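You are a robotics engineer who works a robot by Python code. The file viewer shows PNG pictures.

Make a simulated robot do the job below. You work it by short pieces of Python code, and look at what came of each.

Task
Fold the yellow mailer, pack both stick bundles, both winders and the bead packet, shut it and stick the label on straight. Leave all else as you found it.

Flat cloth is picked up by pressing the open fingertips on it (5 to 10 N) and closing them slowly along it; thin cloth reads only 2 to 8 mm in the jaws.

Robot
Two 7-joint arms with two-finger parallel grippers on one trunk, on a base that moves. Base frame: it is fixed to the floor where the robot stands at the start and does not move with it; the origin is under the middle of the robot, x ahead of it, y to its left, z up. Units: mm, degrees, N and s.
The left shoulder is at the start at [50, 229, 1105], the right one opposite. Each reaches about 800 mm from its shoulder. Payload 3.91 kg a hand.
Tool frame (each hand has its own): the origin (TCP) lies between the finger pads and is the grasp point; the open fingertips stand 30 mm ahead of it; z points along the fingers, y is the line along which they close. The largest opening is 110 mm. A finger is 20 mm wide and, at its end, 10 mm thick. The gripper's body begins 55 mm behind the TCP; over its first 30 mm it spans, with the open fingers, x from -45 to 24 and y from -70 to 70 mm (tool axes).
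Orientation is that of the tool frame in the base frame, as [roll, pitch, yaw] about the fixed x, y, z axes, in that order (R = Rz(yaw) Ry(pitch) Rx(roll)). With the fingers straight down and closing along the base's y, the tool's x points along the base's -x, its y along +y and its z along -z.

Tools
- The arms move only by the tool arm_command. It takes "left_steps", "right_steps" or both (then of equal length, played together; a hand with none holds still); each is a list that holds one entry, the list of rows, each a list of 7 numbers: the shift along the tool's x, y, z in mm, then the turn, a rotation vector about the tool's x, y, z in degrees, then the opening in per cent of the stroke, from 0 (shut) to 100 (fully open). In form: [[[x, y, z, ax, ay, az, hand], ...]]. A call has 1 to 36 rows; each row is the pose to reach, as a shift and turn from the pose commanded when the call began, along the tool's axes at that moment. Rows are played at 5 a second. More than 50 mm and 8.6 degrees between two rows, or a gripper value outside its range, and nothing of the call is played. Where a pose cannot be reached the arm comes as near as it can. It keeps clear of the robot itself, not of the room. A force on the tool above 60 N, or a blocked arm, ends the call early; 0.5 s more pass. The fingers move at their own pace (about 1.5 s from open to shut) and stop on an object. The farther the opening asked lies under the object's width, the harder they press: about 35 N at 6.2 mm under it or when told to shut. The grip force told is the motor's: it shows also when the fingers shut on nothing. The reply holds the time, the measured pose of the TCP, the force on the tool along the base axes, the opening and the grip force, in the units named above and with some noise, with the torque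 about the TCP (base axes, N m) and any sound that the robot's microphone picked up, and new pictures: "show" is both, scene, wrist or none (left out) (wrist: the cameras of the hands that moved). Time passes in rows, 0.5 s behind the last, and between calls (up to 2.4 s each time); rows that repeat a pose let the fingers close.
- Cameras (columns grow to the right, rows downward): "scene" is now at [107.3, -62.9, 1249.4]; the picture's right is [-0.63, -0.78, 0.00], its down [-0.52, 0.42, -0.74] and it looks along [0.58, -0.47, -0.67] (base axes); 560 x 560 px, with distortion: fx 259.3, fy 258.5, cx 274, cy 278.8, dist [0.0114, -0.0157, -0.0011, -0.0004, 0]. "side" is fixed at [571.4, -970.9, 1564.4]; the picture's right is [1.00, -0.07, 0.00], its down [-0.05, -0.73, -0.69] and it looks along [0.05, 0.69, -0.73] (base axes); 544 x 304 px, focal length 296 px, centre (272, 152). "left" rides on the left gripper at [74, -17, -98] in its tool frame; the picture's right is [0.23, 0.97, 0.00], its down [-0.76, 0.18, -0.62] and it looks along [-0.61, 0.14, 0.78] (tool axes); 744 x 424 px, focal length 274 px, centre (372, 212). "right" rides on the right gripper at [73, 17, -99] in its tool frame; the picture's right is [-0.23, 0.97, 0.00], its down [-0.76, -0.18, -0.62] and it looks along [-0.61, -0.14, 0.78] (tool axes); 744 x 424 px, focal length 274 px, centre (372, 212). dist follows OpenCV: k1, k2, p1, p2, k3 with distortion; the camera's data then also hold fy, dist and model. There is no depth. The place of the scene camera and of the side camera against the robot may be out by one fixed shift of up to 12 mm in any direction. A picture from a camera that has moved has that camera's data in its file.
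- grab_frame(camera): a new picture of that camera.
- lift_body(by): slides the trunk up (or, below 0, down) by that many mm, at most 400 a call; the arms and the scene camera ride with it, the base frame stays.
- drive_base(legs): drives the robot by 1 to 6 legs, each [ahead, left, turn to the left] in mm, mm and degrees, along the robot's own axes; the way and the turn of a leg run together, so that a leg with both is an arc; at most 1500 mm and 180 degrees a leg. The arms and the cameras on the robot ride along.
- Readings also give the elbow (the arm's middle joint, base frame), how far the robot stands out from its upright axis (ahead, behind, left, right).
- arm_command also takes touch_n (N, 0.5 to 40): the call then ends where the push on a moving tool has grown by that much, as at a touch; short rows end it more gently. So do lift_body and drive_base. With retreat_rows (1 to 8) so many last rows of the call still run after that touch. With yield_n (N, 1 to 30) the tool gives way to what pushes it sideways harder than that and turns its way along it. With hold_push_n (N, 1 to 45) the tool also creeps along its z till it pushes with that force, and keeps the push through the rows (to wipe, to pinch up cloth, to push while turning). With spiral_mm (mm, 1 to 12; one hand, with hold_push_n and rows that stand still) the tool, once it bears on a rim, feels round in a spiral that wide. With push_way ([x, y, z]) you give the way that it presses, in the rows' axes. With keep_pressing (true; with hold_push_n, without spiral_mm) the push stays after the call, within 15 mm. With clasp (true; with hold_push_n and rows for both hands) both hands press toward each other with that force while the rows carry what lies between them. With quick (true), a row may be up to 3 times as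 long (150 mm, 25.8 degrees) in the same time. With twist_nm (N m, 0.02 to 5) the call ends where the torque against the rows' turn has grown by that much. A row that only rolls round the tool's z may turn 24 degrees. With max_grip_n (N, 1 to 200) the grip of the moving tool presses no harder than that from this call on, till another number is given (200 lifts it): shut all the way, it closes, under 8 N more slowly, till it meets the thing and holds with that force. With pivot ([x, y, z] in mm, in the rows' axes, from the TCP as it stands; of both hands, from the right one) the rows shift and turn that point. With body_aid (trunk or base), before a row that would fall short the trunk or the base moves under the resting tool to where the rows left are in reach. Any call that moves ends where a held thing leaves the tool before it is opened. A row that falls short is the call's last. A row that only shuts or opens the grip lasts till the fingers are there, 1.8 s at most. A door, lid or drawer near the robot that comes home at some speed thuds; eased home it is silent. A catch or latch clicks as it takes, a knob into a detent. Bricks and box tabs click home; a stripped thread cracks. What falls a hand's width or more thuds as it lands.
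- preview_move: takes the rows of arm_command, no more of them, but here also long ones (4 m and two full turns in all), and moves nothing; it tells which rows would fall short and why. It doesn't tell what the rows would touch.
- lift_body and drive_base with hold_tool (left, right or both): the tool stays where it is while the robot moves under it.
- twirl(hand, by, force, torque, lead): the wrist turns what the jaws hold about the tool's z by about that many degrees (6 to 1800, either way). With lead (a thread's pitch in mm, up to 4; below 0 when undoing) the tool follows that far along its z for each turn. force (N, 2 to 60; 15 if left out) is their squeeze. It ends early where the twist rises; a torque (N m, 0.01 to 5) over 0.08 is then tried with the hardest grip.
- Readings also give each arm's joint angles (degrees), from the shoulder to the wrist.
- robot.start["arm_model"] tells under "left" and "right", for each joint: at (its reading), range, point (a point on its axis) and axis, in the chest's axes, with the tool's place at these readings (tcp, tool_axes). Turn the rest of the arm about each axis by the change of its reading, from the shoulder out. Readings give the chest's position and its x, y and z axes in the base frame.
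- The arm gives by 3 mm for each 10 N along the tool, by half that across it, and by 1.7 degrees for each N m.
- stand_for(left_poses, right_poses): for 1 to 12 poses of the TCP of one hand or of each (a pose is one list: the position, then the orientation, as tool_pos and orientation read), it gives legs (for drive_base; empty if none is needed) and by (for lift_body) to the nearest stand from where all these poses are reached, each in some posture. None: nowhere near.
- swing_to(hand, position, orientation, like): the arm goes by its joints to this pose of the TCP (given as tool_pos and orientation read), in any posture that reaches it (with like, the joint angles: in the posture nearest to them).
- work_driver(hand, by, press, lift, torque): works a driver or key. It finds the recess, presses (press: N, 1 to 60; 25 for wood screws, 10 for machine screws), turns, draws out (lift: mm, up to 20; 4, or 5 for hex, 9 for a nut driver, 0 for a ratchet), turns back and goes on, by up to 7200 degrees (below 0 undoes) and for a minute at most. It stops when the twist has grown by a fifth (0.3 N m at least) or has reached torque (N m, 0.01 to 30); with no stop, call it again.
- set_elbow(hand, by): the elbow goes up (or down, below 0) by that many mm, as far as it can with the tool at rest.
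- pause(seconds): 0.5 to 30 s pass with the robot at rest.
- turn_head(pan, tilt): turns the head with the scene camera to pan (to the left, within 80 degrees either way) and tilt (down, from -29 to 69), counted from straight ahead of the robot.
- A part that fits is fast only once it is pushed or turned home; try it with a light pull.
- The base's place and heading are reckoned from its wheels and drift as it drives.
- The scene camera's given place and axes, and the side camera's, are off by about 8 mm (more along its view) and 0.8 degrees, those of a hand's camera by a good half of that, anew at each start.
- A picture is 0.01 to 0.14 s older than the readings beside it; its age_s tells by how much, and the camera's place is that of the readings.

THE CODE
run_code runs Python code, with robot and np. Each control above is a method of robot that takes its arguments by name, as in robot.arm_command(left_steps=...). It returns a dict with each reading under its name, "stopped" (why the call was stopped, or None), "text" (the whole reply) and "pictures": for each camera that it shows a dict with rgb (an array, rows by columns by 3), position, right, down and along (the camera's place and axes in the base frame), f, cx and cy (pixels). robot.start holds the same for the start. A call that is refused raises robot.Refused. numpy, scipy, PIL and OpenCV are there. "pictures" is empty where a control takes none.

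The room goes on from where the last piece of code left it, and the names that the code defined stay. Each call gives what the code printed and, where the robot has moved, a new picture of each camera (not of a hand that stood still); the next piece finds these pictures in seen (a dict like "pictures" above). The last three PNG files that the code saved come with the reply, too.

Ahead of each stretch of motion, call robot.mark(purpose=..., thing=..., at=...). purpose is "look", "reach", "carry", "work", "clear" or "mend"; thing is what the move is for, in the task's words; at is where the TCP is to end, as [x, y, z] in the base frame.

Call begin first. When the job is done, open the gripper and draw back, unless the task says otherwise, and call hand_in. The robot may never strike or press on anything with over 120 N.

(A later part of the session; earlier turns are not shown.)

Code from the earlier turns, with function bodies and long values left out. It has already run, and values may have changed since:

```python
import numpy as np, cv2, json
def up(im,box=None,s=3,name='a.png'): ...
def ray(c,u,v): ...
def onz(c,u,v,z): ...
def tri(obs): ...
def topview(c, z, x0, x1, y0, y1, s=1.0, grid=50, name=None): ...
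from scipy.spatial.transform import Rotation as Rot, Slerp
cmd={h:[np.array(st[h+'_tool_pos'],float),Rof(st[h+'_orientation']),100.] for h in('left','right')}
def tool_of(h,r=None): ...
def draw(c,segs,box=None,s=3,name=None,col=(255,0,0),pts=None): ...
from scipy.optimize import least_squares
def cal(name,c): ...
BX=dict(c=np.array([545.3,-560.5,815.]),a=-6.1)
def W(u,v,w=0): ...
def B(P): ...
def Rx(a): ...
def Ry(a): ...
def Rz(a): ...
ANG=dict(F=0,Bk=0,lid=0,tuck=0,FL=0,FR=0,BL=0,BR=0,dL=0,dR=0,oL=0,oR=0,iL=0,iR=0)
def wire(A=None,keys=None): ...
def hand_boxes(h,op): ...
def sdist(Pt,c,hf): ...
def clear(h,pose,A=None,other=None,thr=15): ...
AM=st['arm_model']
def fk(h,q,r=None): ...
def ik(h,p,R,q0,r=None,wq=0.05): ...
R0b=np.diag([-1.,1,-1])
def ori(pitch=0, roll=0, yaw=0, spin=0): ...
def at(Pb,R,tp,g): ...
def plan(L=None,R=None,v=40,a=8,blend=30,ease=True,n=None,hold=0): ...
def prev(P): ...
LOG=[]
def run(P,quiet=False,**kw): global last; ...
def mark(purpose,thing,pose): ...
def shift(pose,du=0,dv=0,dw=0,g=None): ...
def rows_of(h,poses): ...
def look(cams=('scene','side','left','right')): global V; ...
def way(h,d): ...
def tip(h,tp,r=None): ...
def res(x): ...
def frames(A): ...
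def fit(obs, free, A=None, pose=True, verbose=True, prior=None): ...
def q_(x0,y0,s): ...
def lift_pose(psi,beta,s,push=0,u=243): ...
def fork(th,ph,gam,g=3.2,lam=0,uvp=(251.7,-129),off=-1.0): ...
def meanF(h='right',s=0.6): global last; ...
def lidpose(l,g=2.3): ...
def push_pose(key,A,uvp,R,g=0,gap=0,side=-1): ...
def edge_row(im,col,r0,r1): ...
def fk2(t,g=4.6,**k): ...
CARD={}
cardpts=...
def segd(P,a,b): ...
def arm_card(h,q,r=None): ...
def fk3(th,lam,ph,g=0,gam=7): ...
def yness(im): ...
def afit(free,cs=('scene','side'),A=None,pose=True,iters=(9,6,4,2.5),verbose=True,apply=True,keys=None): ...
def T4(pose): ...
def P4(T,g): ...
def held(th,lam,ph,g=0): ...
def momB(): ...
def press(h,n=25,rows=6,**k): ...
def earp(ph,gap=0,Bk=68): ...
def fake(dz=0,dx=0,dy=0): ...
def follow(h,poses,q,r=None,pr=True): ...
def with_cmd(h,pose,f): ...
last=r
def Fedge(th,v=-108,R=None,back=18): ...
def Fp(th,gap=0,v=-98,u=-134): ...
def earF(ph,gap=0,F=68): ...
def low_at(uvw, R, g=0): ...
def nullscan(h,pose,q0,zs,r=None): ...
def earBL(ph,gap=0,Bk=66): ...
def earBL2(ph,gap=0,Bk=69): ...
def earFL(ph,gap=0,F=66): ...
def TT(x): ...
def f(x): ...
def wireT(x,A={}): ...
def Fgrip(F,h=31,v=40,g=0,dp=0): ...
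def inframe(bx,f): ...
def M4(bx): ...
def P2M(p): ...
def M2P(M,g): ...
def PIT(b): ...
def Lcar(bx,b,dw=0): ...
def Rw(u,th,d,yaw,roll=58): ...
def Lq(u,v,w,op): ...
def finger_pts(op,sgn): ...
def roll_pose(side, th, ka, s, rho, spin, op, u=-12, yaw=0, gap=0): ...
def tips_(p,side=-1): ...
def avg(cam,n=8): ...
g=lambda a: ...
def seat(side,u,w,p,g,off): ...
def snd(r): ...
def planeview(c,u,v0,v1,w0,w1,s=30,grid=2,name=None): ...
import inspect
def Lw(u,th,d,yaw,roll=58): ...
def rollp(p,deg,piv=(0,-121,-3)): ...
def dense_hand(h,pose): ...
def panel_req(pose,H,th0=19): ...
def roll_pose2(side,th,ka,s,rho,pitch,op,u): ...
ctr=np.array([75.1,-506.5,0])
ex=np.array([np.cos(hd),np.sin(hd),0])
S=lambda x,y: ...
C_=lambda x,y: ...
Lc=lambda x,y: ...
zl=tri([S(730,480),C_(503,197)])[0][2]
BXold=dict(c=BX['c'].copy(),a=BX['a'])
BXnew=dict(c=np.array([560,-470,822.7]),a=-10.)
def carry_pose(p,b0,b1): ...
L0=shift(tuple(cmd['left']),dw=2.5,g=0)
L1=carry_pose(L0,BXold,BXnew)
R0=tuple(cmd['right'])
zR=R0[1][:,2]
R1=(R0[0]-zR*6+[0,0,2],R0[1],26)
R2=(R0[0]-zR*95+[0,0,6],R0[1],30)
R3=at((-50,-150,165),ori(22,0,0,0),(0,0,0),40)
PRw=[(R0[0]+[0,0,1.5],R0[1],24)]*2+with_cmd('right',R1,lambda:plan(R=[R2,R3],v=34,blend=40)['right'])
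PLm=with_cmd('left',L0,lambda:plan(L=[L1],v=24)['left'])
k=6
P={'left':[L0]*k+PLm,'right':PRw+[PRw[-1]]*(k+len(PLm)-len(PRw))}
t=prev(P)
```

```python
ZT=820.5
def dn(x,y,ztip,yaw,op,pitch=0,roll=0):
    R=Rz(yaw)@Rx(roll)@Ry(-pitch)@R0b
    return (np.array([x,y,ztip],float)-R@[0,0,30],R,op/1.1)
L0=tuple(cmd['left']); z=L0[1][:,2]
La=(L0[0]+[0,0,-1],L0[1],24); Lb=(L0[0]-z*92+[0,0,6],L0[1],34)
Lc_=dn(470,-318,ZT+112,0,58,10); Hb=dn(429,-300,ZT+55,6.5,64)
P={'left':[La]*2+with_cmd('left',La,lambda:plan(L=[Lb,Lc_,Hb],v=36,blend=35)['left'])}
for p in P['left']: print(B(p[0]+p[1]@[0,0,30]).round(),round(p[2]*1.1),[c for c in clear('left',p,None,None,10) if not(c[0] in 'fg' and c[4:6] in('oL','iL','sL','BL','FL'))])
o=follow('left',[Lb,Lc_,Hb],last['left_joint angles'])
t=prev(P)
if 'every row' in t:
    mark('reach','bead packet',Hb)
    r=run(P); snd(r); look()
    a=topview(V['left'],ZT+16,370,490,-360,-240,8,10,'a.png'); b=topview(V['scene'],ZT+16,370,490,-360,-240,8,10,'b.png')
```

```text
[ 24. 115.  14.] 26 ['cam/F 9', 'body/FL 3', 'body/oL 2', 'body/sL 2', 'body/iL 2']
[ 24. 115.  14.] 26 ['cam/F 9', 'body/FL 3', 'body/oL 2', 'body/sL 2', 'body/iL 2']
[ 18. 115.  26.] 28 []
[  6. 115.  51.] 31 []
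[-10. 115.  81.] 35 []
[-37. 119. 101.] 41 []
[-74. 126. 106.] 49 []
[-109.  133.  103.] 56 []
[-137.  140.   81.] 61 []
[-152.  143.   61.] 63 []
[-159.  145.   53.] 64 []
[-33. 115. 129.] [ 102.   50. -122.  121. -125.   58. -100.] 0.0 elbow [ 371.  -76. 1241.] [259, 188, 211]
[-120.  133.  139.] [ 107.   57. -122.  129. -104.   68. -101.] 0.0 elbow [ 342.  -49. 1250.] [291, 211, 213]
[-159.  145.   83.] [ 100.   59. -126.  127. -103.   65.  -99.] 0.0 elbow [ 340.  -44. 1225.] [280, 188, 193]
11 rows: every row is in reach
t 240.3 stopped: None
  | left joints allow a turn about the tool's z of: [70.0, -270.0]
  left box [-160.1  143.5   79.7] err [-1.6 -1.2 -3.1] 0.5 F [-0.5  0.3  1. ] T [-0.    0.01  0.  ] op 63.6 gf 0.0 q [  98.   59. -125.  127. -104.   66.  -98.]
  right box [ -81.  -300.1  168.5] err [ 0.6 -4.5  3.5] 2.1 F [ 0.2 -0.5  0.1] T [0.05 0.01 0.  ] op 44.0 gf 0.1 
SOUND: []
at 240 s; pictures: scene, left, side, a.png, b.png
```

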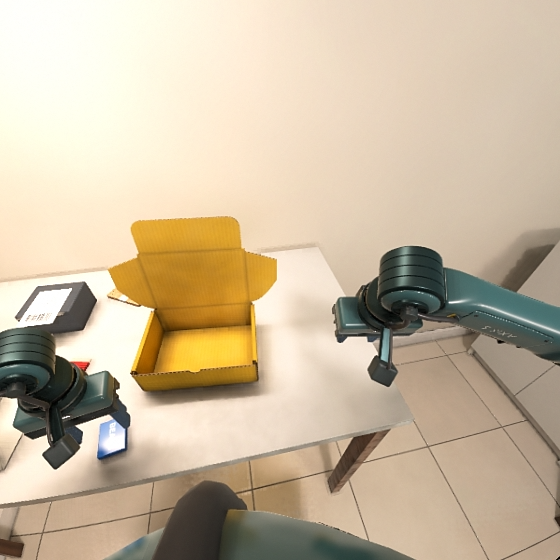

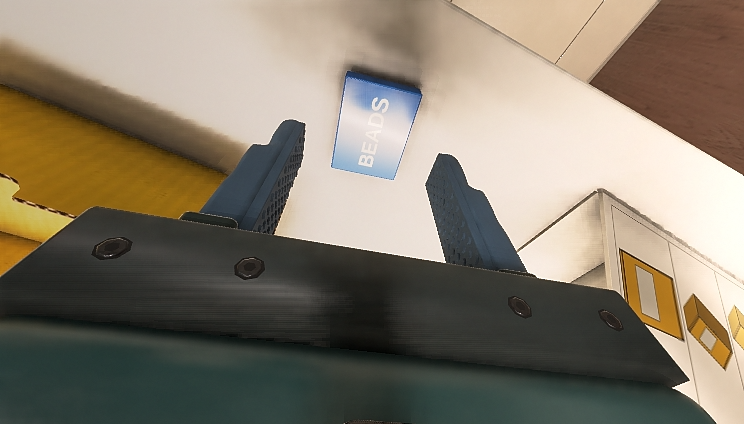

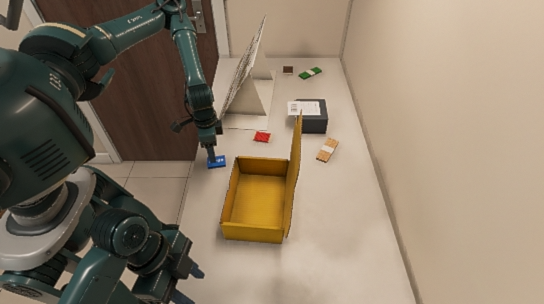

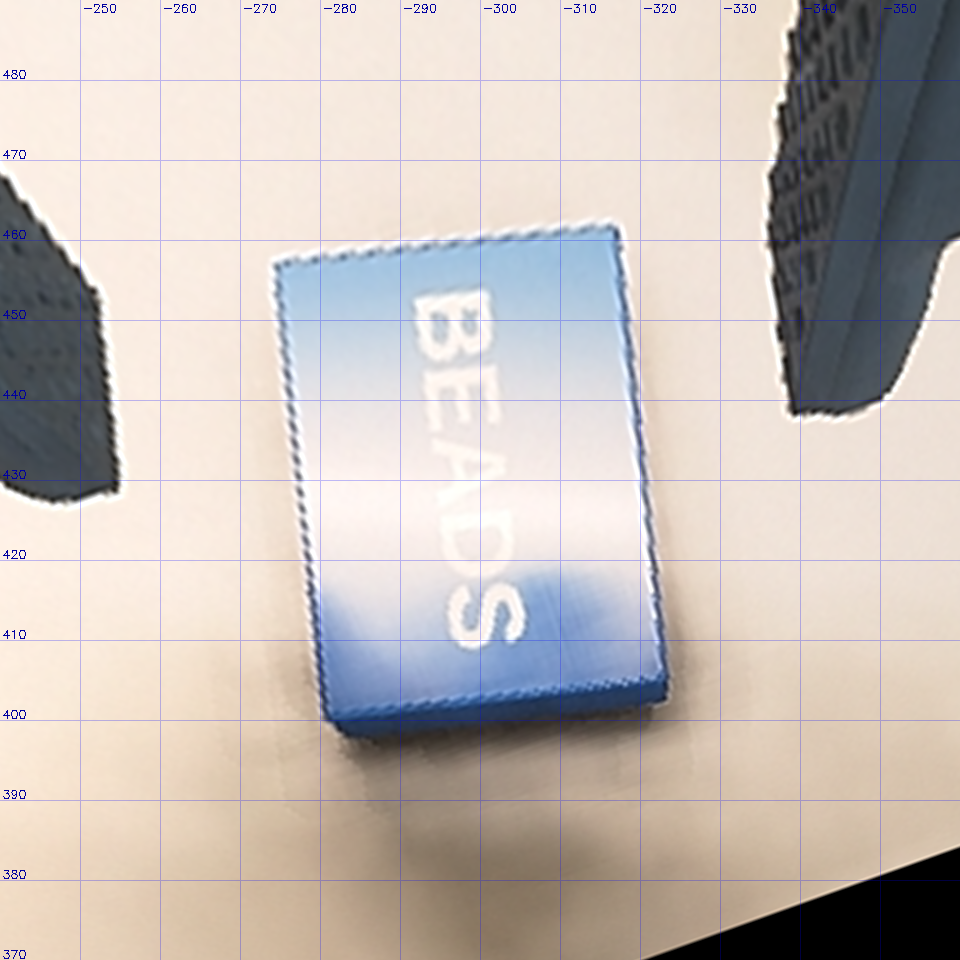

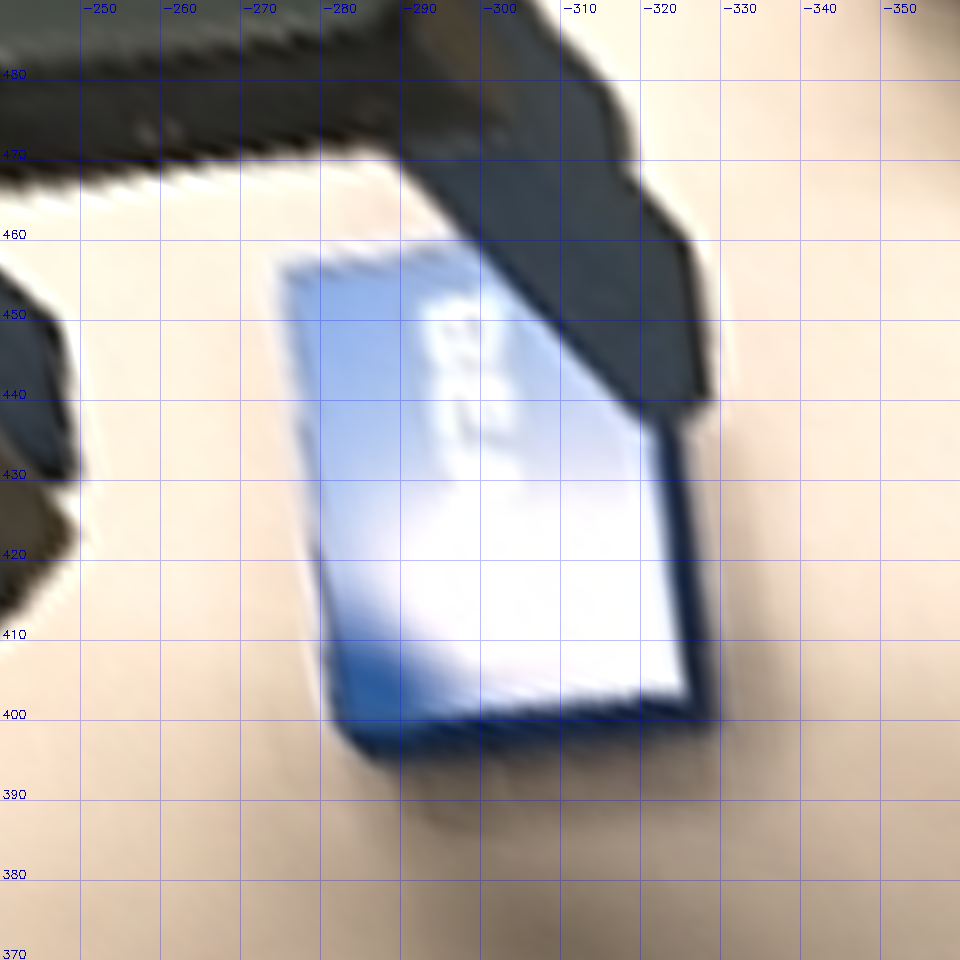

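```python
BX['c']=W(6,0,0); ANG.update(Bk=86,F=87,lid=1)
x=afit(['Bk','F'],keys=['lid','tuck','dR','dL','base','F','oR','oL'],iters=(6,4,2.5))
print(BX)
draw(V['scene'],wire(),(90,200,300,410),5,'a.png'); draw(V['side'],wire(),(200,100,330,260),6,'b.png'); up(V['scene']['rgb'],(120,290,270,400),7,'c.png')
```

```text
shift [-1.1 -0.4] turn 0.6 {'Bk': 83.4, 'F': 87.1} n 251 med 0.34
{'c': array([ 564.8 , -471.26,  822.7 ]), 'a': np.float64(-9.403118031006258)}
at 240 s; pictures: a.png, b.png, c.png
```

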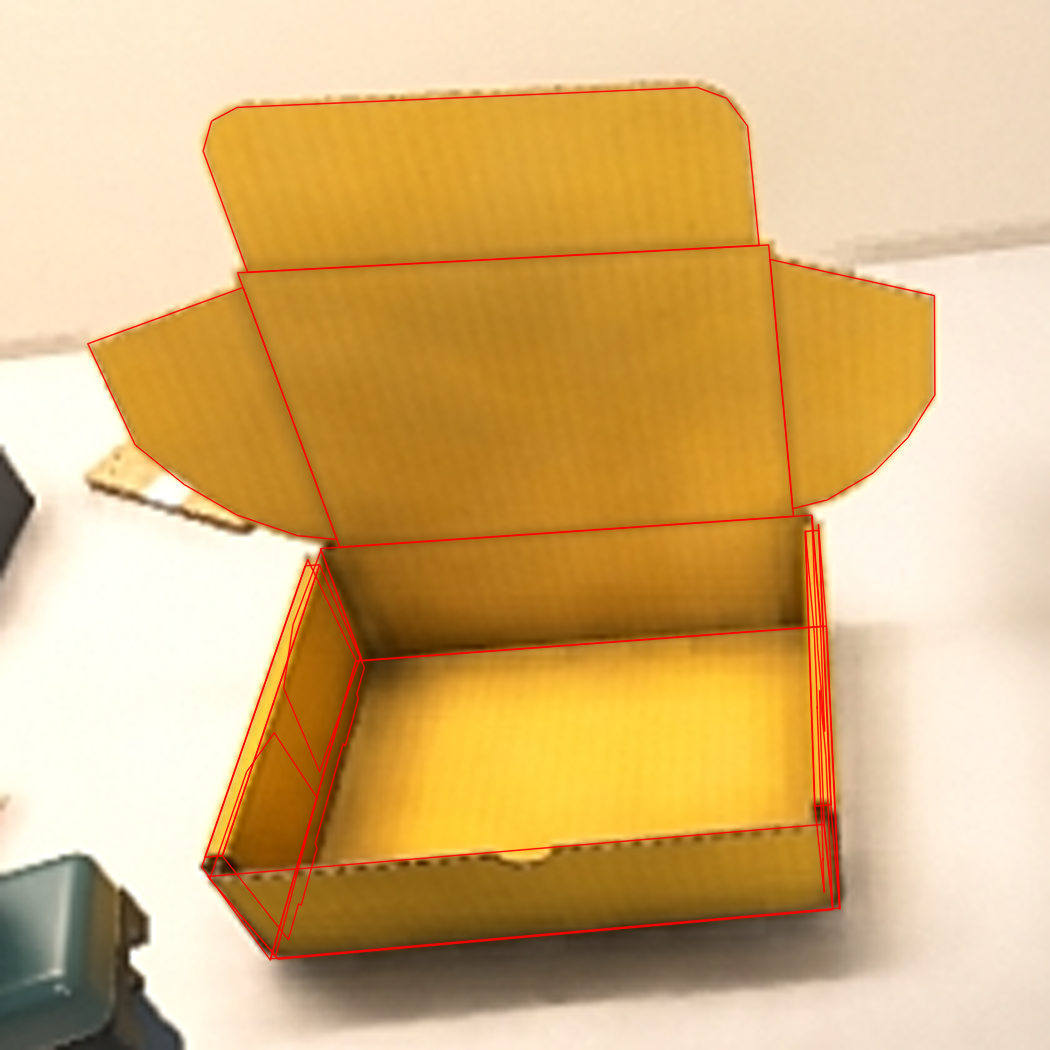

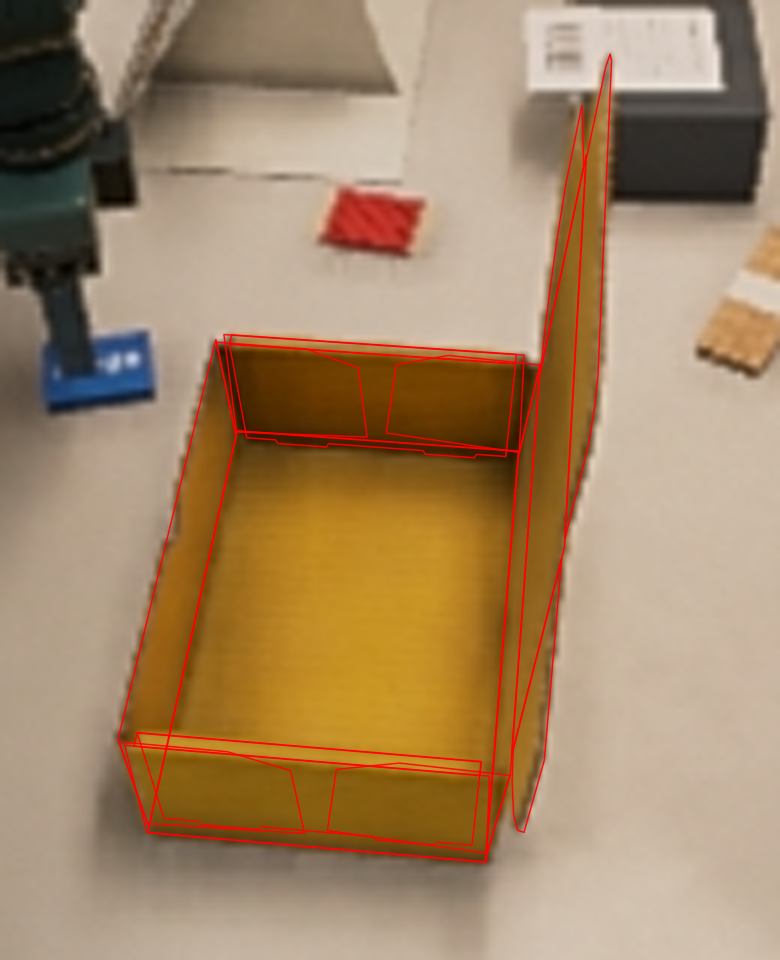

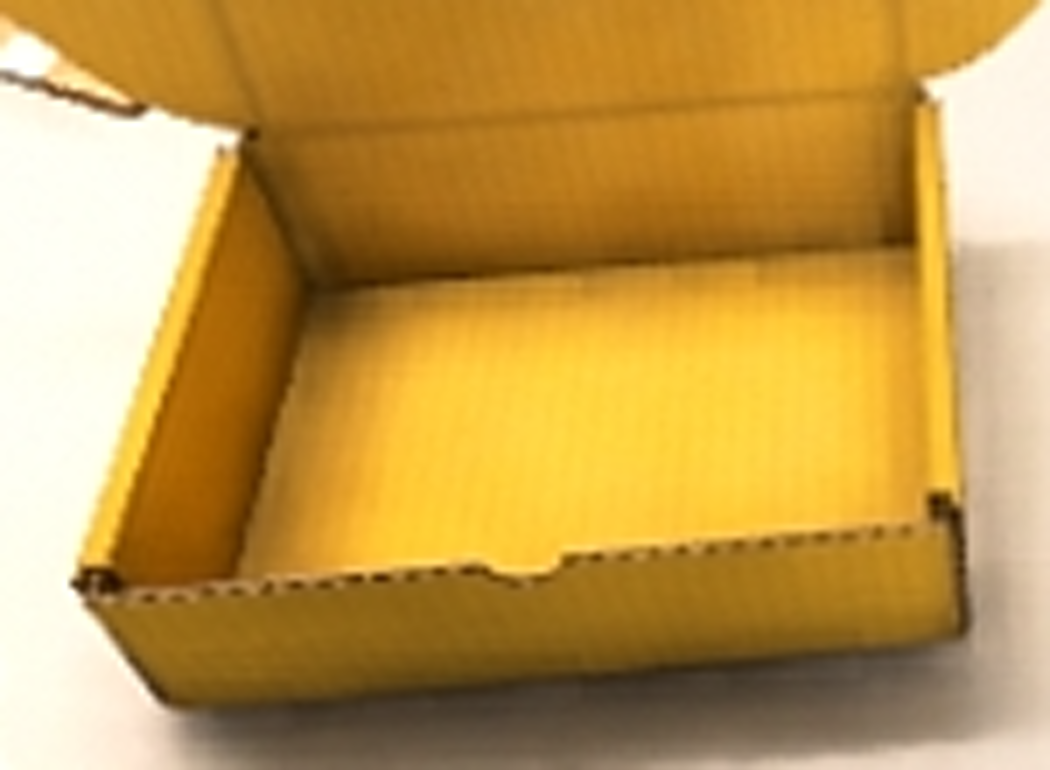

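```python
def grasp(G,purpose_thing,n_close=3,grip=15,v=22,pre=None):
    P=plan(L=(pre or [])+[G],v=v,blend=20); P['left']+= [(G[0],G[1],0)]*n_close
    t=prev(P)
    if 'every row' not in t: return None
    mark('reach',purpose_thing,G); r=run(P,max_grip_n=grip); snd(r); print('tip',(tool_of('left')[0]+tool_of('left')[1]@[0,0,30]).round(1)); return r
def inbox(u,v,w,op,yaw=0,pitch=0,roll=0):
    p=W(u,v,w); return dn(p[0],p[1],p[2],BX['a']+yaw,op,pitch,roll)
G=dn(432,-298.5,ZT+6,6,58)
r=grasp(G,'bead packet')
ztip=(tool_of('left')[0]+tool_of('left')[1]@[0,0,30])[2]-ZT
if r and 38<r['left_opening']<48:
    T=inbox(14,-60,ztip+2.5,0)
    Pw=plan(L=[dn(440,-310,ZT+112,4,0),inbox(-45,40,125,0,6),inbox(10,-55,100,0),inbox(14,-60,40,0),T],v=42,blend=45)
    for p in Pw['left']: print(B(p[0]+p[1]@[0,0,30]).round(),clear('left',(p[0],p[1],40),None,None,10))
    t=prev(Pw)
    if 'every row' in t:
        mark('carry','bead packet',T); r=run(Pw); snd(r); print(tip('left',(0,0,30)))
```

```text
7 rows: every row is in reach
t 246.7 stopped: None
  | left_mean force: [0.0, -5.69, 17.81]
  | right_mean force: [0.22, 0.05, 0.24]
  | left joints allow a turn about the tool's z of: [80.0, -280.0]
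  left box [-157.1  144.4   39.5] err [ 2.1 -4.3  5.7] 1.5 F [ 0.3 -5.3 17.6] T [-0.58  0.01  0.12] op 27.6 gf 12.4 q [  90.   58. -123.  123. -110.   61.  -99.]
  right box [ -89.6 -299.   168.7] err [ 0.1 -4.7  3.7] 2.0 F [ 0.3  0.6 -0.7] T [ 0.01  0.01 -0.05] op 44.0 gf 0.1 
SOUND: []
tip [ 433.8 -303.7  832.2]
at 247 s; pictures: scene, left, side
```

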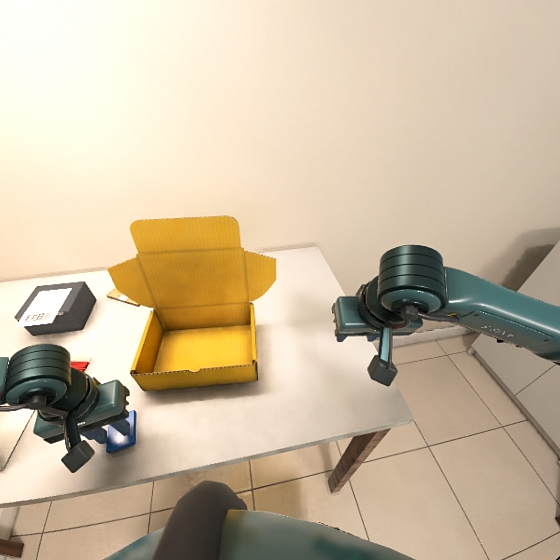

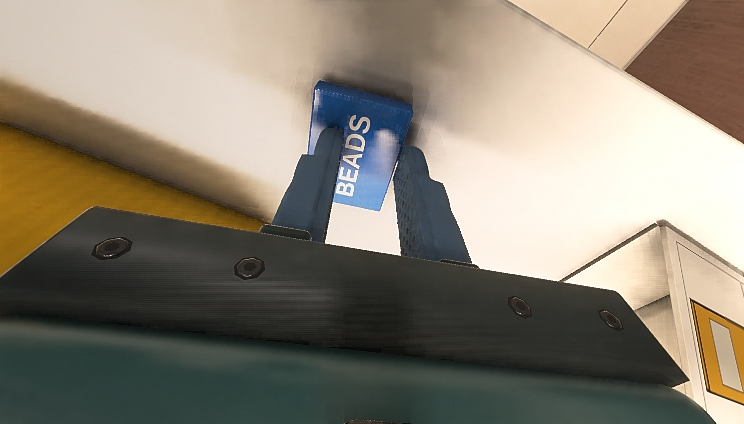

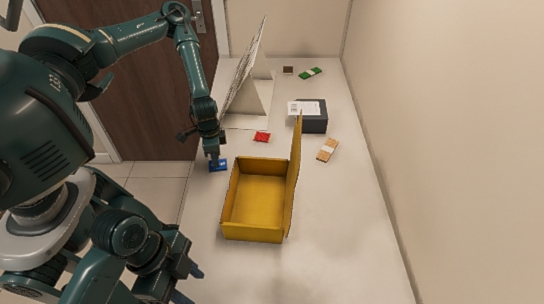

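```python
look()
a=topview(V['left'],ZT+12,380,490,-365,-255,8,10,'a.png'); b=topview(V['scene'],ZT+12,380,490,-365,-255,8,10,'b.png')
print(r['text'])
```

```text
time: 246.7
left_tool_pos: [433.4, -303.1, 862.2]
left_orientation: [-178.7, 0.7, -174.3]
left_wrist_force: [-0.6, -5.3, 17.6]
left_mean force: [0.0, -5.69, 17.81]
left_ft_torque: [-0.57, 0.1, 0.12]
left_opening: 27.6
left_gripper_force: 12.4
left_joint angles: [90.3, 57.7, -123.1, 122.6, -109.5, 61.2, -99.0]
left_elbow: [343.7, -48.2, 1197.1]
right_tool_pos: [427.6, -751.6, 991.4]
right_orientation: [-179.8, 20.3, 165.9]
right_wrist_force: [0.4, 0.5, -0.7]
right_mean force: [0.22, 0.05, 0.24]
right_ft_torque: [0.01, 0.01, -0.05]
right_opening: 44.0
right_gripper_force: 0.1
right_joint angles: [48.8, 52.7, -52.9, 135.4, -126.2, 104.1, -104.9]
right_elbow: [231.9, -990.6, 1080.8]
left joints allow a turn about the tool's z of: [80.0, -280.0]
trunk travel left (down, up): [-426.0, 77.0]
robot x, y, heading: [75.1, -506.5, -5.5]
stands out: [402.0, 295.0, 551.0, 536.0]
chest position: [68.4, -507.2, 1203.9]
chest axes: [[0.9955, -0.0952, 0.0009], [0.0952, 0.9955, 0.0012], [-0.001, -0.0011, 1.0]]
head pan, tilt: [-9.9, 42.0]
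at 249 s; pictures: a.png, b.png
```

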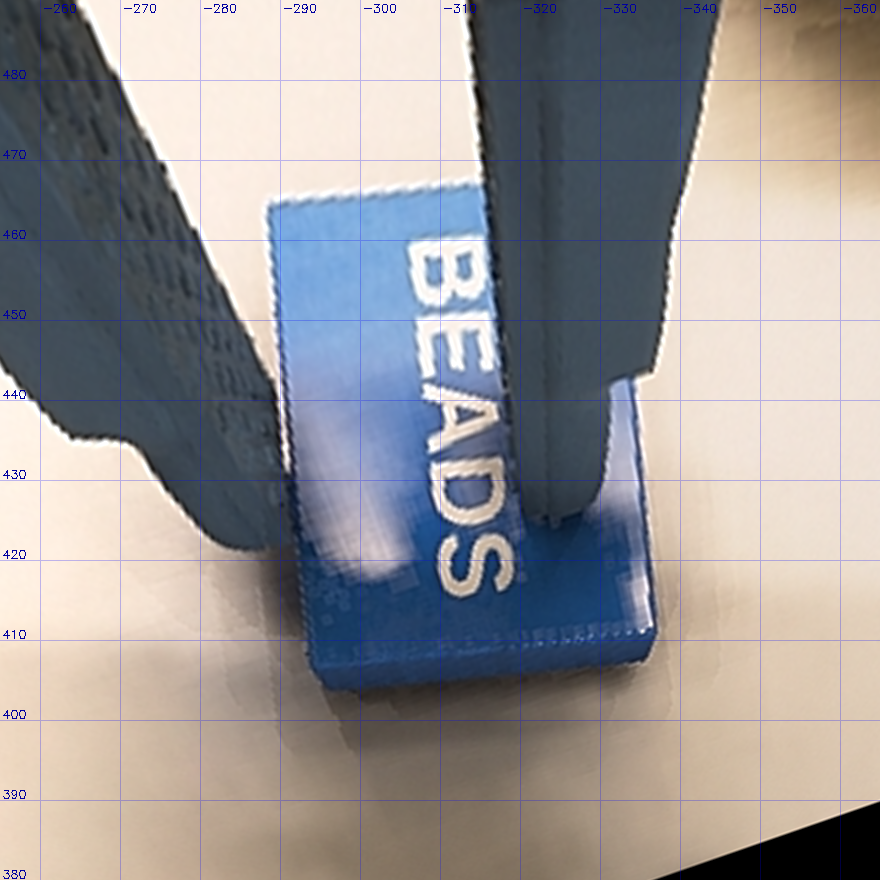

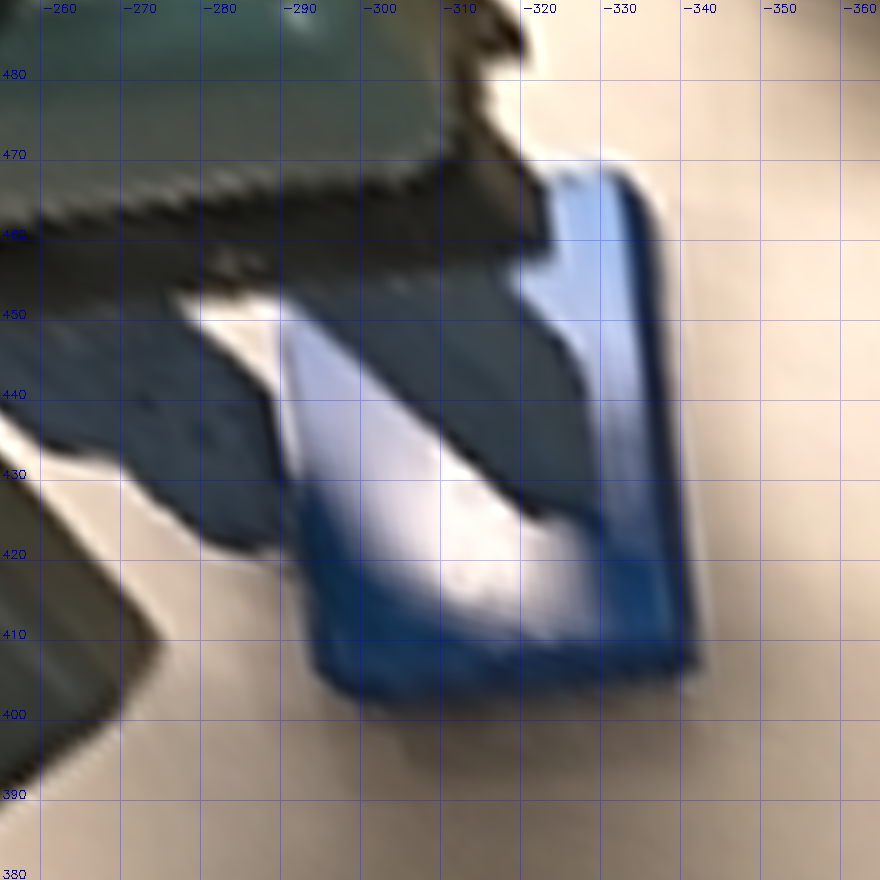

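```python
def wtip(h='left'):
    p,R=tool_of(h); return (p+R@[0,0,30]).round(1)
def close(h='left',grip=15,n=1):
    c=cmd[h]; r=run({h:[(c[0],c[1],0)]*n},max_grip_n=grip); snd(r); return r
G=dn(438,-311.5,ZT+5,5.3,66)
P={'left':[dn(432,-299,ZT+15,6,28),dn(433,-301,ZT+23,6,45),dn(436,-308,ZT+25,5.5,66),dn(438,-311.5,ZT+22,5.3,66),dn(438,-311.5,ZT+13,5.3,66),G]}
mark('mend','bead packet',G); r=run(P,max_grip_n=200); print(wtip())
if abs(r['left_wrist_force'][2])<3:
    r=close(); print(wtip())
```

```text
t 251.0 stopped: None
  | left joints allow a turn about the tool's z of: [80.0, -280.0]
  left box [-151.2  135.9   30.3] err [-0.  -1.  -2.5] 0.4 F [-0.3  0.6 -1. ] T [ 0.01  0.   -0.01] op 65.9 gf 0.0 q [  89.   54. -122.  121. -110.   62.  -97.]
  right box [ -89.2 -298.6  168.6] err [ 0.5 -4.3  3.6] 2.0 F [ 0.7 -0.5 -1.6] T [0.03 0.   0.  ] op 44.0 gf 0.1 
[ 437.9 -312.4  823. ]
t 252.6 stopped: None
  | left_mean force: [0.04, 0.25, 0.29]
  | right_mean force: [-0.1, -0.06, 0.01]
  | left joints allow a turn about the tool's z of: [80.0, -280.0]
  left box [-151.3  135.9   30.6] err [-0.1 -1.  -2.2] 0.3 F [-0.1  0.6  2.6] T [-0.02  0.01  0.01] op 43.7 gf 13.5 q [  89.   54. -122.  121. -110.   62.  -98.]
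  right box [ -89.3 -298.6  168.6] err [ 0.4 -4.3  3.6] 2.0 F [-0.3 -0.5  0.2] T [0.02 0.02 0.  ] op 44.0 gf 0.1 
SOUND: []
[ 437.9 -312.4  823.3]
at 253 s; pictures: scene, left, side
```

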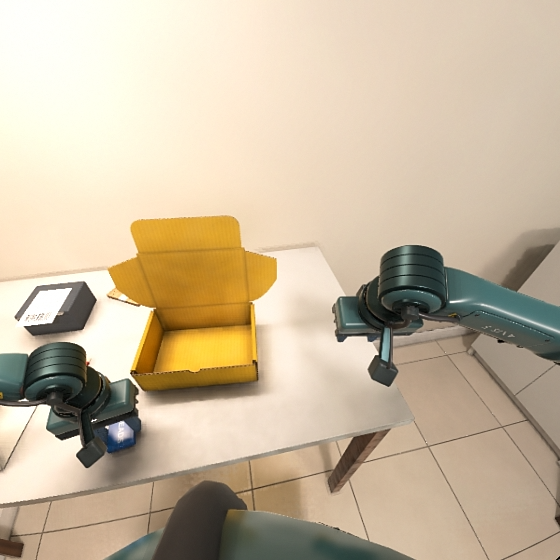

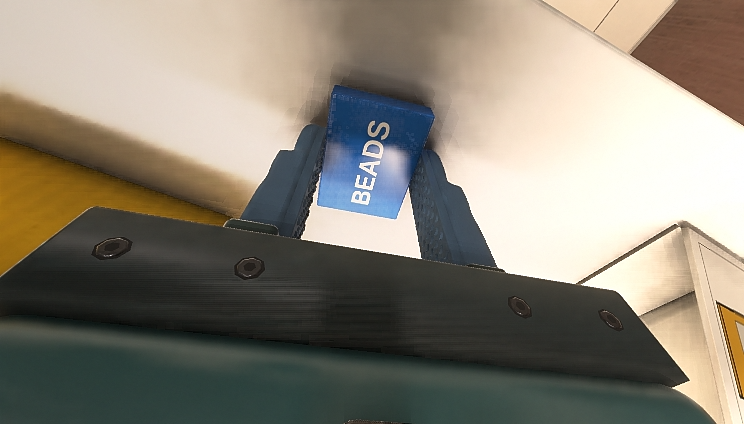

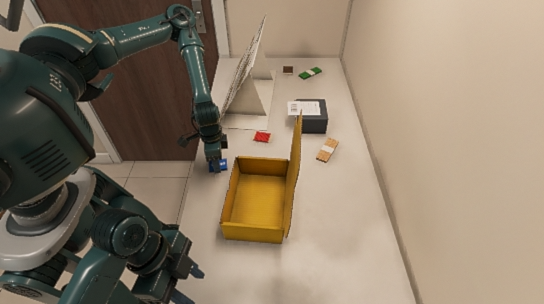

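```python
T=inbox(14,-60,4.5,0)
Pw=plan(L=[dn(440,-313,ZT+118,4,0),inbox(-45,50,122,0,5),inbox(10,-55,100,0),inbox(14,-60,40,0),T],v=42,blend=45)
for p in Pw['left']: print(B(p[0]+p[1]@[0,0,30]).round(),clear('left',(p[0],p[1],40),None,None,10))
t=prev(Pw)
if 'every row' in t:
    mark('carry','bead packet',T); r=run(Pw); snd(r); print(tip('left',(0,0,30)))
```

```text
[-151.  137.   18.] []
[-150.  136.   50.] []
[-148.  135.   88.] []
[-127.  118.  115.] []
[-98.  93. 119.] []
[-68.  68. 120.] []
[-42.  39. 119.] []
[-22.   6. 113.] []
[ -4. -28. 105.] []
[ 10. -55.  82.] []
[ 13. -59.  44.] []
[ 14. -60.  16.] []
[ 14. -60.   4.] ['f-1/base 4', 'f+1/base 4']
13 rows: every row is in reach
t 255.5 stopped: None
  | left joints allow a turn about the tool's z of: [50.0, -290.0]
  left box [ 12.5 -58.8  33.8] err [-1.5  1.2 -0.7] 0.4 F [ 0.3 -0.1  1.9] T [0.04 0.09 0.04] op 43.7 gf 12.9 q [  83.    9. -111.   71.  -90.   67. -120.]
  right box [ -89.4 -298.7  168.4] err [ 0.3 -4.3  3.4] 2.0 F [-0.7 -0.7  0.7] T [ 0.01  0.01 -0.04] op 44.0 gf 0.1 
SOUND: []
[ 12.6 -58.7   3.8]
at 256 s; pictures: scene, left, side
```

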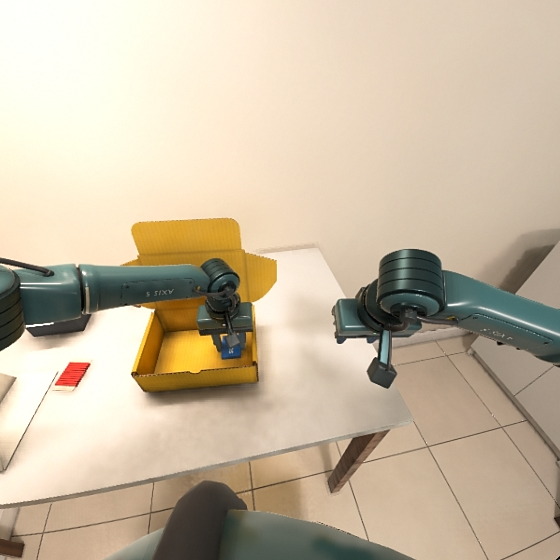

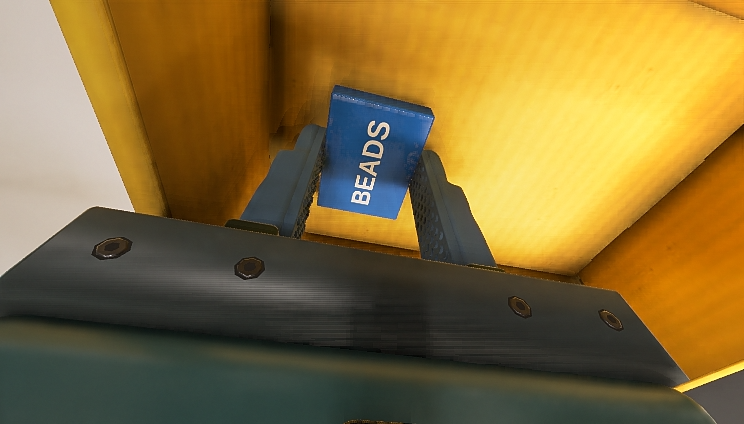

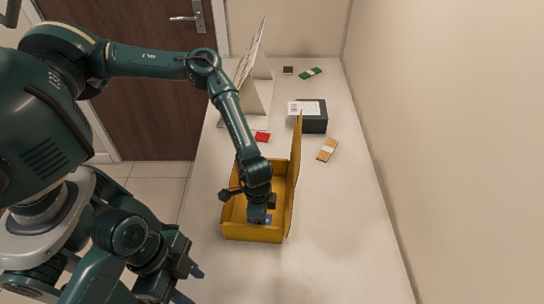

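```python
print(CARD, cardpts.shape, cardpts.min(0), cardpts.max(0))
def tri_pts(a,b,c,n=22):
    a,b,c=map(np.array,(a,b,c)); return np.array([a+(b-a)*i/n+(c-a)*j/n for i in range(n+1) for j in range(n+1-i)],float)
def quad_pts(a,b,c,d,n=40): return np.r_[tri_pts(a,b,c,n),tri_pts(a,c,d,n)]
OBS={'card':np.r_[quad_pts((423,-116,822),(568,-144,1083),(635,273,1080),(495,299,821),50),tri_pts((440,-45,822),(608,-75,822),(530,-62,985)),tri_pts((482,200,822),(652,172,822),(572,186,985))]}
def boxpts(x0,x1,y0,y1,z0,z1,st=8):
    G=np.stack(np.meshgrid(np.arange(x0,x1+1,st),np.arange(y0,y1+1,st),np.arange(z0,z1+1,st),indexing='ij'),-1).reshape(-1,3); return G.astype(float)
OBS['disp']=np.array([768,-124,0])+boxpts(-56,56,-56,56,823,895)@Rz(-3.7).T
OBS['label']=np.array([745,-120,0])+boxpts(-58,58,-40,40,896,896,4)@Rz(-3.7).T
def obs_clear(h,pose,thr=60,keys=None):
    p,R,g_=pose; out=[]
    for k in (keys or OBS):
        Pt=(OBS[k]-p)@R; ds={n:sdist(Pt,c,hf).min() for n,(c,hf) in hand_boxes(h,g_*1.1).items()}; n=min(ds,key=ds.get)
        if ds[n]<thr: out.append('%s/%s %.0f'%(n,k,ds[n]))
    return out
hd=-16.6; ey=np.array([-np.sin(np.radians(hd)),np.cos(np.radians(hd))]); wc=np.array([588,-191.])
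for s,roll in((0,0),(24,0),(24,3),(15,4)):
    c=wc-ey*s
    for zt in(5,35,60):
        p=dn(c[0],c[1],ZT+zt,hd,2*(s+29),0,roll); q,e=ik('left',p[0],p[1],[90,40,-120,95,-100,55,-105])
        print(s,roll,zt,obs_clear('left',p),q.round(),arm_card('left',q),fk('left',q)[2][3].round(),fk('left',q)[2][5].round())
```

```text
{'TR': (array([ 567.66, -144.12, 1082.79]), [0.2, 0.2]), 'TL': (array([ 634.62,  273.38, 1080.27]), [0.3, 0.3]), 'BR': (array([ 423.13, -116.01,  822.28]), [1.4, 4.7, 0.9, 4.1]), 'BL': (array([494.57, 298.72, 821.  ]), 0)} (750, 3) [ 423.13 -144.12  821.  ] [ 634.62  298.72 1082.79]
0 0 5 ['wr/card -13', 'body/label 38'] [  88.   54. -119.   83.  -87.   60. -163.] [244, 29, 61] [ 361.  -62. 1194.] [ 588. -191. 1046.]
0 0 35 ['wr/card -13', 'body/label 56'] [  92.   56. -118.   86.  -87.   64. -162.] [257, 33, 52] [ 354.  -55. 1207.] [ 588. -191. 1075.]
0 0 60 ['wr/card -13'] [  95.   57. -117.   88.  -86.   67. -162.] [267, 44, 51] [ 349.  -51. 1216.] [ 588. -191. 1100.]
24 0 5 ['wr/card 9', 'body/label 43'] [  89.   53. -119.   86.  -89.   60. -158.] [240, 48, 78] [ 366.  -67. 1196.] [ 581. -214. 1046.]
24 0 35 ['wr/card 9'] [  93.   54. -119.   89.  -88.   64. -158.] [253, 52, 72] [ 360.  -61. 1209.] [ 581. -214. 1075.]
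24 0 60 ['wr/card 10'] [  95.   56. -118.   91.  -87.   67. -157.] [263, 62, 71] [ 354.  -56. 1218.] [ 581. -214. 1100.]
24 3 5 ['wr/card 21', 'body/label 46'] [  90.   51. -122.   87.  -91.   60. -154.] [237, 57, 88] [ 371.  -72. 1200.] [ 578. -225. 1045.]
24 3 35 ['wr/card 19'] [  94.   53. -121.   90.  -91.   64. -154.] [250, 62, 82] [ 364.  -65. 1213.] [ 578. -225. 1075.]
24 3 60 ['wr/card 19'] [  97.   55. -120.   92.  -90.   67. -154.] [261, 70, 81] [ 358.  -60. 1222.] [ 578. -225. 1100.]
15 4 5 ['wr/card 15', 'body/label 44'] [  91.   52. -122.   87.  -92.   60. -155.] [238, 53, 84] [ 370.  -71. 1201.] [ 579. -220. 1045.]
15 4 35 ['wr/card 13'] [  94.   53. -121.   90.  -91.   64. -155.] [252, 58, 77] [ 363.  -64. 1214.] [ 579. -220. 1075.]
15 4 60 ['wr/card 13'] [  97.   55. -120.   91.  -90.   67. -155.] [262, 67, 76] [ 357.  -59. 1223.] [ 579. -220. 1100.]
at 256 s; pictures: none, as the robot has not moved
```

```python
import linecache
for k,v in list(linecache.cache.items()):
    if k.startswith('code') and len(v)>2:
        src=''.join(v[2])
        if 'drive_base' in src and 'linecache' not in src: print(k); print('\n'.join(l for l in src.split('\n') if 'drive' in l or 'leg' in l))
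# how does stand_for phrase a far stand?
def rpy(R): return [float(x) for x in Rot.from_matrix(R).as_euler('xyz',degrees=True)]
def pl(p): return [float(x) for x in p[0]]+rpy(p[1])
Gg=dn(827,208,ZT+4,33,55,12); Gb=dn(728,243,ZT+4,-97,60); Tb=inbox(14,0,15,55)
print(robot.stand_for(left_poses=[pl(Gg),pl(Gb),pl(Tb)])['text'])
```

```text
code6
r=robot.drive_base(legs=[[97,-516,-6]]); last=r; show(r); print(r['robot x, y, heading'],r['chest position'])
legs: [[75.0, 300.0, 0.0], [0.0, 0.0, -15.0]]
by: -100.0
at 256 s; pictures: scene, side
```

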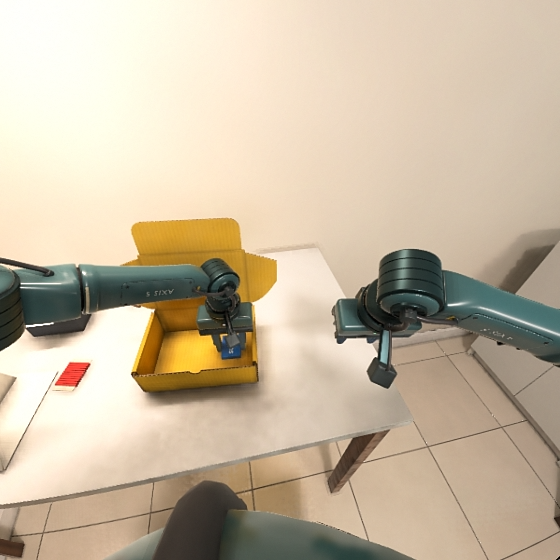

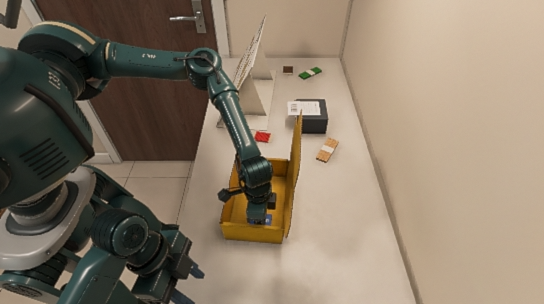

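```python
def onplane(c,px,py,yl):
    o,d=ray(c,(px+.5)/4-.5,(py+.5)/4-.5); t=(yl-(o-ctr)@ey_)/(d@ey_); Pp=o+d*t-ctr; return np.array([Pp@ex,Pp@ey_,Pp[2]]).round()
ey_=np.array([-np.sin(np.radians(-5.5)),np.cos(np.radians(-5.5)),0])
for yl in(110,150):
    print('left thigh',yl,[onplane(V['side'],*p,yl) for p in((340,662),(400,690),(530,785),(600,835),(650,900),(712,905))])
for yl in(-110,-150):
    print('right thigh',yl,[onplane(V['side'],*p,yl) for p in((90,1160),(260,1000),(430,1110),(520,1170))])
for z in (880,900,920):
    print('pelvis',z,[((onz(V['side'],(px+.5)/4-.5,(py+.5)/4-.5,z)-ctr)@np.c_[ex,ey_]).round() for px,py in((170,845),(345,668),(370,720),(280,900),(150,1020),(60,1040))])
def stand(x,y,h,z):
    R=Rz(h); r=dict(last); r['chest position']=list(np.array([x,y,z])+R@[-6,0,0]); r['chest axes']=R.T.tolist(); return r
def arm_obs(h,q,r=None,key='card'):
    p,R,pts=fk(h,q,r); return [round(segd(OBS[key],pts[a],pts[b])) for a,b in((1,3),(3,5))]
for st in((130,-130,-35,1280),(115,-80,-45,1280),(150,-170,-22,1280),(115,-80,-45,1205)):
    r_=stand(*st); print('STAND',st,'shoulder',fk('left',[0]*7,r_)[2][1].round())
    for nm,G_ in(('green',dn(827,208,ZT+4,33,55,10)),('brown',dn(728,243,ZT+4,83,60)),('box',inbox(14,0,15,55)),('wood',dn(812,-270,ZT+4,55,55))):
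        q=np.array([90,60,-110,70,-90,60,-100.])
        for ze in(1150,1230,1320):
            lo,hi=np.array(AM['left']['range']).T
            def f(q):
                pp,RR,pts=fk('left',q,r_); U,_,Vt=np.linalg.svd(G_[1].T@RR)
                return np.r_[pp-G_[0],3*Rot.from_matrix(U@Vt).as_rotvec(degrees=True),0.05*(pts[3][2]-ze)]
            s=least_squares(f,q,bounds=(lo+1,hi-1)); q=s.x
            print('  ',nm,q.round(),round(np.linalg.norm(s.fun[:6]),1),fk('left',q,r_)[2][3].round(),arm_obs('left',q,r_))
```

```text
left thigh 110 [array([ 12., 110., 951.]), array([ 41., 110., 922.]), array([ 94., 110., 809.]), array([128., 110., 740.]), array([140., 110., 637.]), array([193., 110., 631.])]
left thigh 150 [array([-29., 150., 904.]), array([  3., 150., 873.]), array([ 60., 150., 751.]), array([ 96., 150., 677.]), array([109., 150., 566.]), array([167., 150., 559.])]
right thigh -110 [array([-237., -110.,  615.]), array([  45., -110.,  904.]), array([  77., -110.,  737.]), array([  98., -110.,  619.])]
right thigh -150 [array([-133., -150.,  742.]), array([ 111., -150.,  992.]), array([ 139., -150.,  847.]), array([ 157., -150.,  745.])]
pelvis 880 [array([-89.,   7.]), array([-43., 165.]), array([ -2., 115.]), array([  6., -32.]), array([ -32., -113.]), array([ -79., -127.])]
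pelvis 900 [array([-70.,  -5.]), array([-26., 148.]), array([ 14., 100.]), array([ 21., -43.]), array([ -16., -122.]), array([ -61., -135.])]
pelvis 920 [array([-52., -17.]), array([ -9., 131.]), array([30., 85.]), array([ 37., -54.]), array([   1., -131.]), array([ -43., -143.])]
STAND (130, -130, -35, 1280) shoulder [ 297.   32. 1280.]
   green [  24.   63.  -33.   48. -113.   62. -135.] 0.0 [ 516.  211. 1150.] [128, 26]
   green [  73.   67. -127.   48.  -63.   41. -136.] 0.0 [ 561.  189. 1230.] [161, 78]
   green [  82.   64. -146.   48.  -48.   37. -141.] 0.2 [ 572.  173. 1243.] [168, 87]
   brown [ -15.   65.    5.   66. -108.   71.  -87.] 0.0 [ 448.  271. 1150.] [195, 4]
   brown [ 14.  83. -54.  66. -79.  51. -86.] 0.0 [ 493.  269. 1230.] [205, 32]
   brown [  90.   81. -146.   66.  -59.   41.  -91.] 0.1 [ 522.  246. 1264.] [212, 47]
   box [  66.  -20.  -84.    8. -108.   69. -124.] 6.1 [ 438. -221. 1168.] [173, 171]
   box [  64.  -22.  -44.    6. -148.   70. -127.] 6.2 [ 437. -223. 1171.] [176, 174]
   box [  65.  -22.  -51.    5. -140.   69. -127.] 6.2 [ 436. -224. 1172.] [178, 176]
   wood [  69.    8. -104.    7.  -76.   62.  -90.] 21.4 [ 545. -113. 1163.] [85, 62]
   wood [  69.    8. -104.    8.  -76.   62.  -90.] 21.4 [ 546. -113. 1163.] [85, 63]
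   wood [  71.    7. -133.    8.  -48.   60.  -91.] 21.4 [ 547. -112. 1165.] [86, 64]
STAND (115, -80, -45, 1280) shoulder [ 308.   51. 1280.]
   green [  -1.   66.   -7.   55. -114.   63. -129.] 0.0 [ 519.  238. 1150.] [129, 26]
   green [  53.   79.  -99.   55.  -76.   43. -127.] 0.0 [ 563.  220. 1230.] [162, 77]
   green [  84.   74. -146.   55.  -56.   35. -133.] 0.1 [ 582.  195. 1254.] [178, 94]
   brown [  94.   93. -146.   72.  -69.   42.  -83.] 0.1 [ 524.  274. 1263.] [213, 46]
   brown [  94.   93. -146.   71.  -68.   42.  -83.] 0.0 [ 524.  274. 1263.] [213, 46]
   brown [ -65.  109.  -19.   72.  -10.   27. -115.] 0.1 [ 583.  192. 1303.] [226, 69]
   box [  69.  -13. -101.    8.  -88.   66. -123.] 13.5 [ 441. -207. 1169.] [166, 162]
   box [  69.  -13. -101.    8.  -87.   66. -122.] 13.5 [ 441. -207. 1169.] [165, 162]
   box [  72.  -14. -145.    9.  -42.   62. -123.] 13.6 [ 444. -207. 1172.] [165, 162]
   wood [  69.   15. -108.    7.  -70.   61.  -89.] 21.8 [ 551. -104. 1163.] [84, 64]
   wood [  69.   15. -108.    8.  -70.   61.  -88.] 21.8 [ 551. -103. 1163.] [84, 64]
   wood [  70.   15. -134.    8.  -43.   60.  -89.] 21.8 [ 552. -103. 1165.] [85, 66]
STAND (150, -170, -22, 1280) shoulder [ 277.   26. 1280.]
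   green [  49.   51.  -56.   35. -111.   62. -142.] 0.0 [ 515.  177. 1150.] [124, 26]
   green [  78.   47. -146.   36.  -40.   42. -149.] 0.1 [ 555.  148. 1219.] [150, 73]
   green [  78.   47. -146.   36.  -40.   42. -149.] 0.5 [ 555.  149. 1220.] [151, 74]
   brown [  23.   63.  -34.   58. -107.   71.  -91.] 0.0 [ 447.  251. 1150.] [193, 2]
   brown [  71.   69. -115.   58.  -70.   51.  -92.] 0.0 [ 491.  245. 1230.] [203, 32]
   brown [  87.   64. -146.   58.  -50.   43.  -98.] 0.2 [ 515.  223. 1256.] [208, 44]
   box [  64.  -22.  -90.   24. -110.   69. -119.] 13.8 [ 460. -193. 1158.] [141, 139]
   box [  65.  -22.  -92.   24. -107.   69. -118.] 13.8 [ 460. -194. 1160.] [141, 139]
   box [  65.  -22.  -95.   24. -104.   68. -118.] 13.8 [ 462. -194. 1162.] [142, 140]
   wood [ 68.  -3. -97.   8. -88.  61. -92.] 31.3 [ 529. -113. 1164.] [92, 57]
   wood [ 68.  -3. -97.   8. -88.  61. -92.] 31.3 [ 529. -113. 1164.] [92, 57]
   wood [ 68.  -3. -97.   8. -88.  61. -92.] 31.3 [ 529. -113. 1164.] [92, 57]
STAND (115, -80, -45, 1205) shoulder [ 308.   51. 1205.]
   green [ -19.   81.   -0.   67. -100.   63. -123.] 0.0 [ 526.  265. 1150.] [127, 26]
   green [ 110.   88. -146.   67.  -83.   52. -123.] 0.1 [ 546.  250. 1197.] [144, 56]
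   green [ 110.   88. -146.   67.  -83.   52. -123.] 0.2 [ 546.  250. 1197.] [144, 56]
   brown [ 115.  111. -133.   81.  -96.   70.  -78.] 0.0 [ 457.  318. 1150.] [195, 4]
   brown [ 55. 102. -97.  81. -73.  51. -79.] 0.0 [ 497.  296. 1230.] [205, 32]
   brown [ -43.  119.  -44.   81.   -0.   29. -122.] 0.1 [ 578.  174. 1296.] [216, 68]
   box [  82.  -11. -135.   19.  -50.   70. -119.] 0.0 [ 468. -210. 1150.] [137, 137]
   box [  84.  -12. -146.   21.  -38.   67. -120.] 0.9 [ 468. -212. 1159.] [143, 143]
   box [  85.  -11. -146.   23.  -38.   66. -119.] 1.7 [ 470. -211. 1163.] [143, 143]
   wood [  76.   16. -112.    8.  -66.   72.  -89.] 5.0 [ 562. -109. 1124.] [43, 37]
   wood [  79.   15. -146.   11.  -33.   69.  -89.] 5.2 [ 565. -107. 1131.] [49, 43]
   wood [  80.   16. -146.   13.  -33.   68.  -89.] 5.6 [ 568. -105. 1136.] [54, 49]
at 256 s; pictures: none, as the robot has not moved
```

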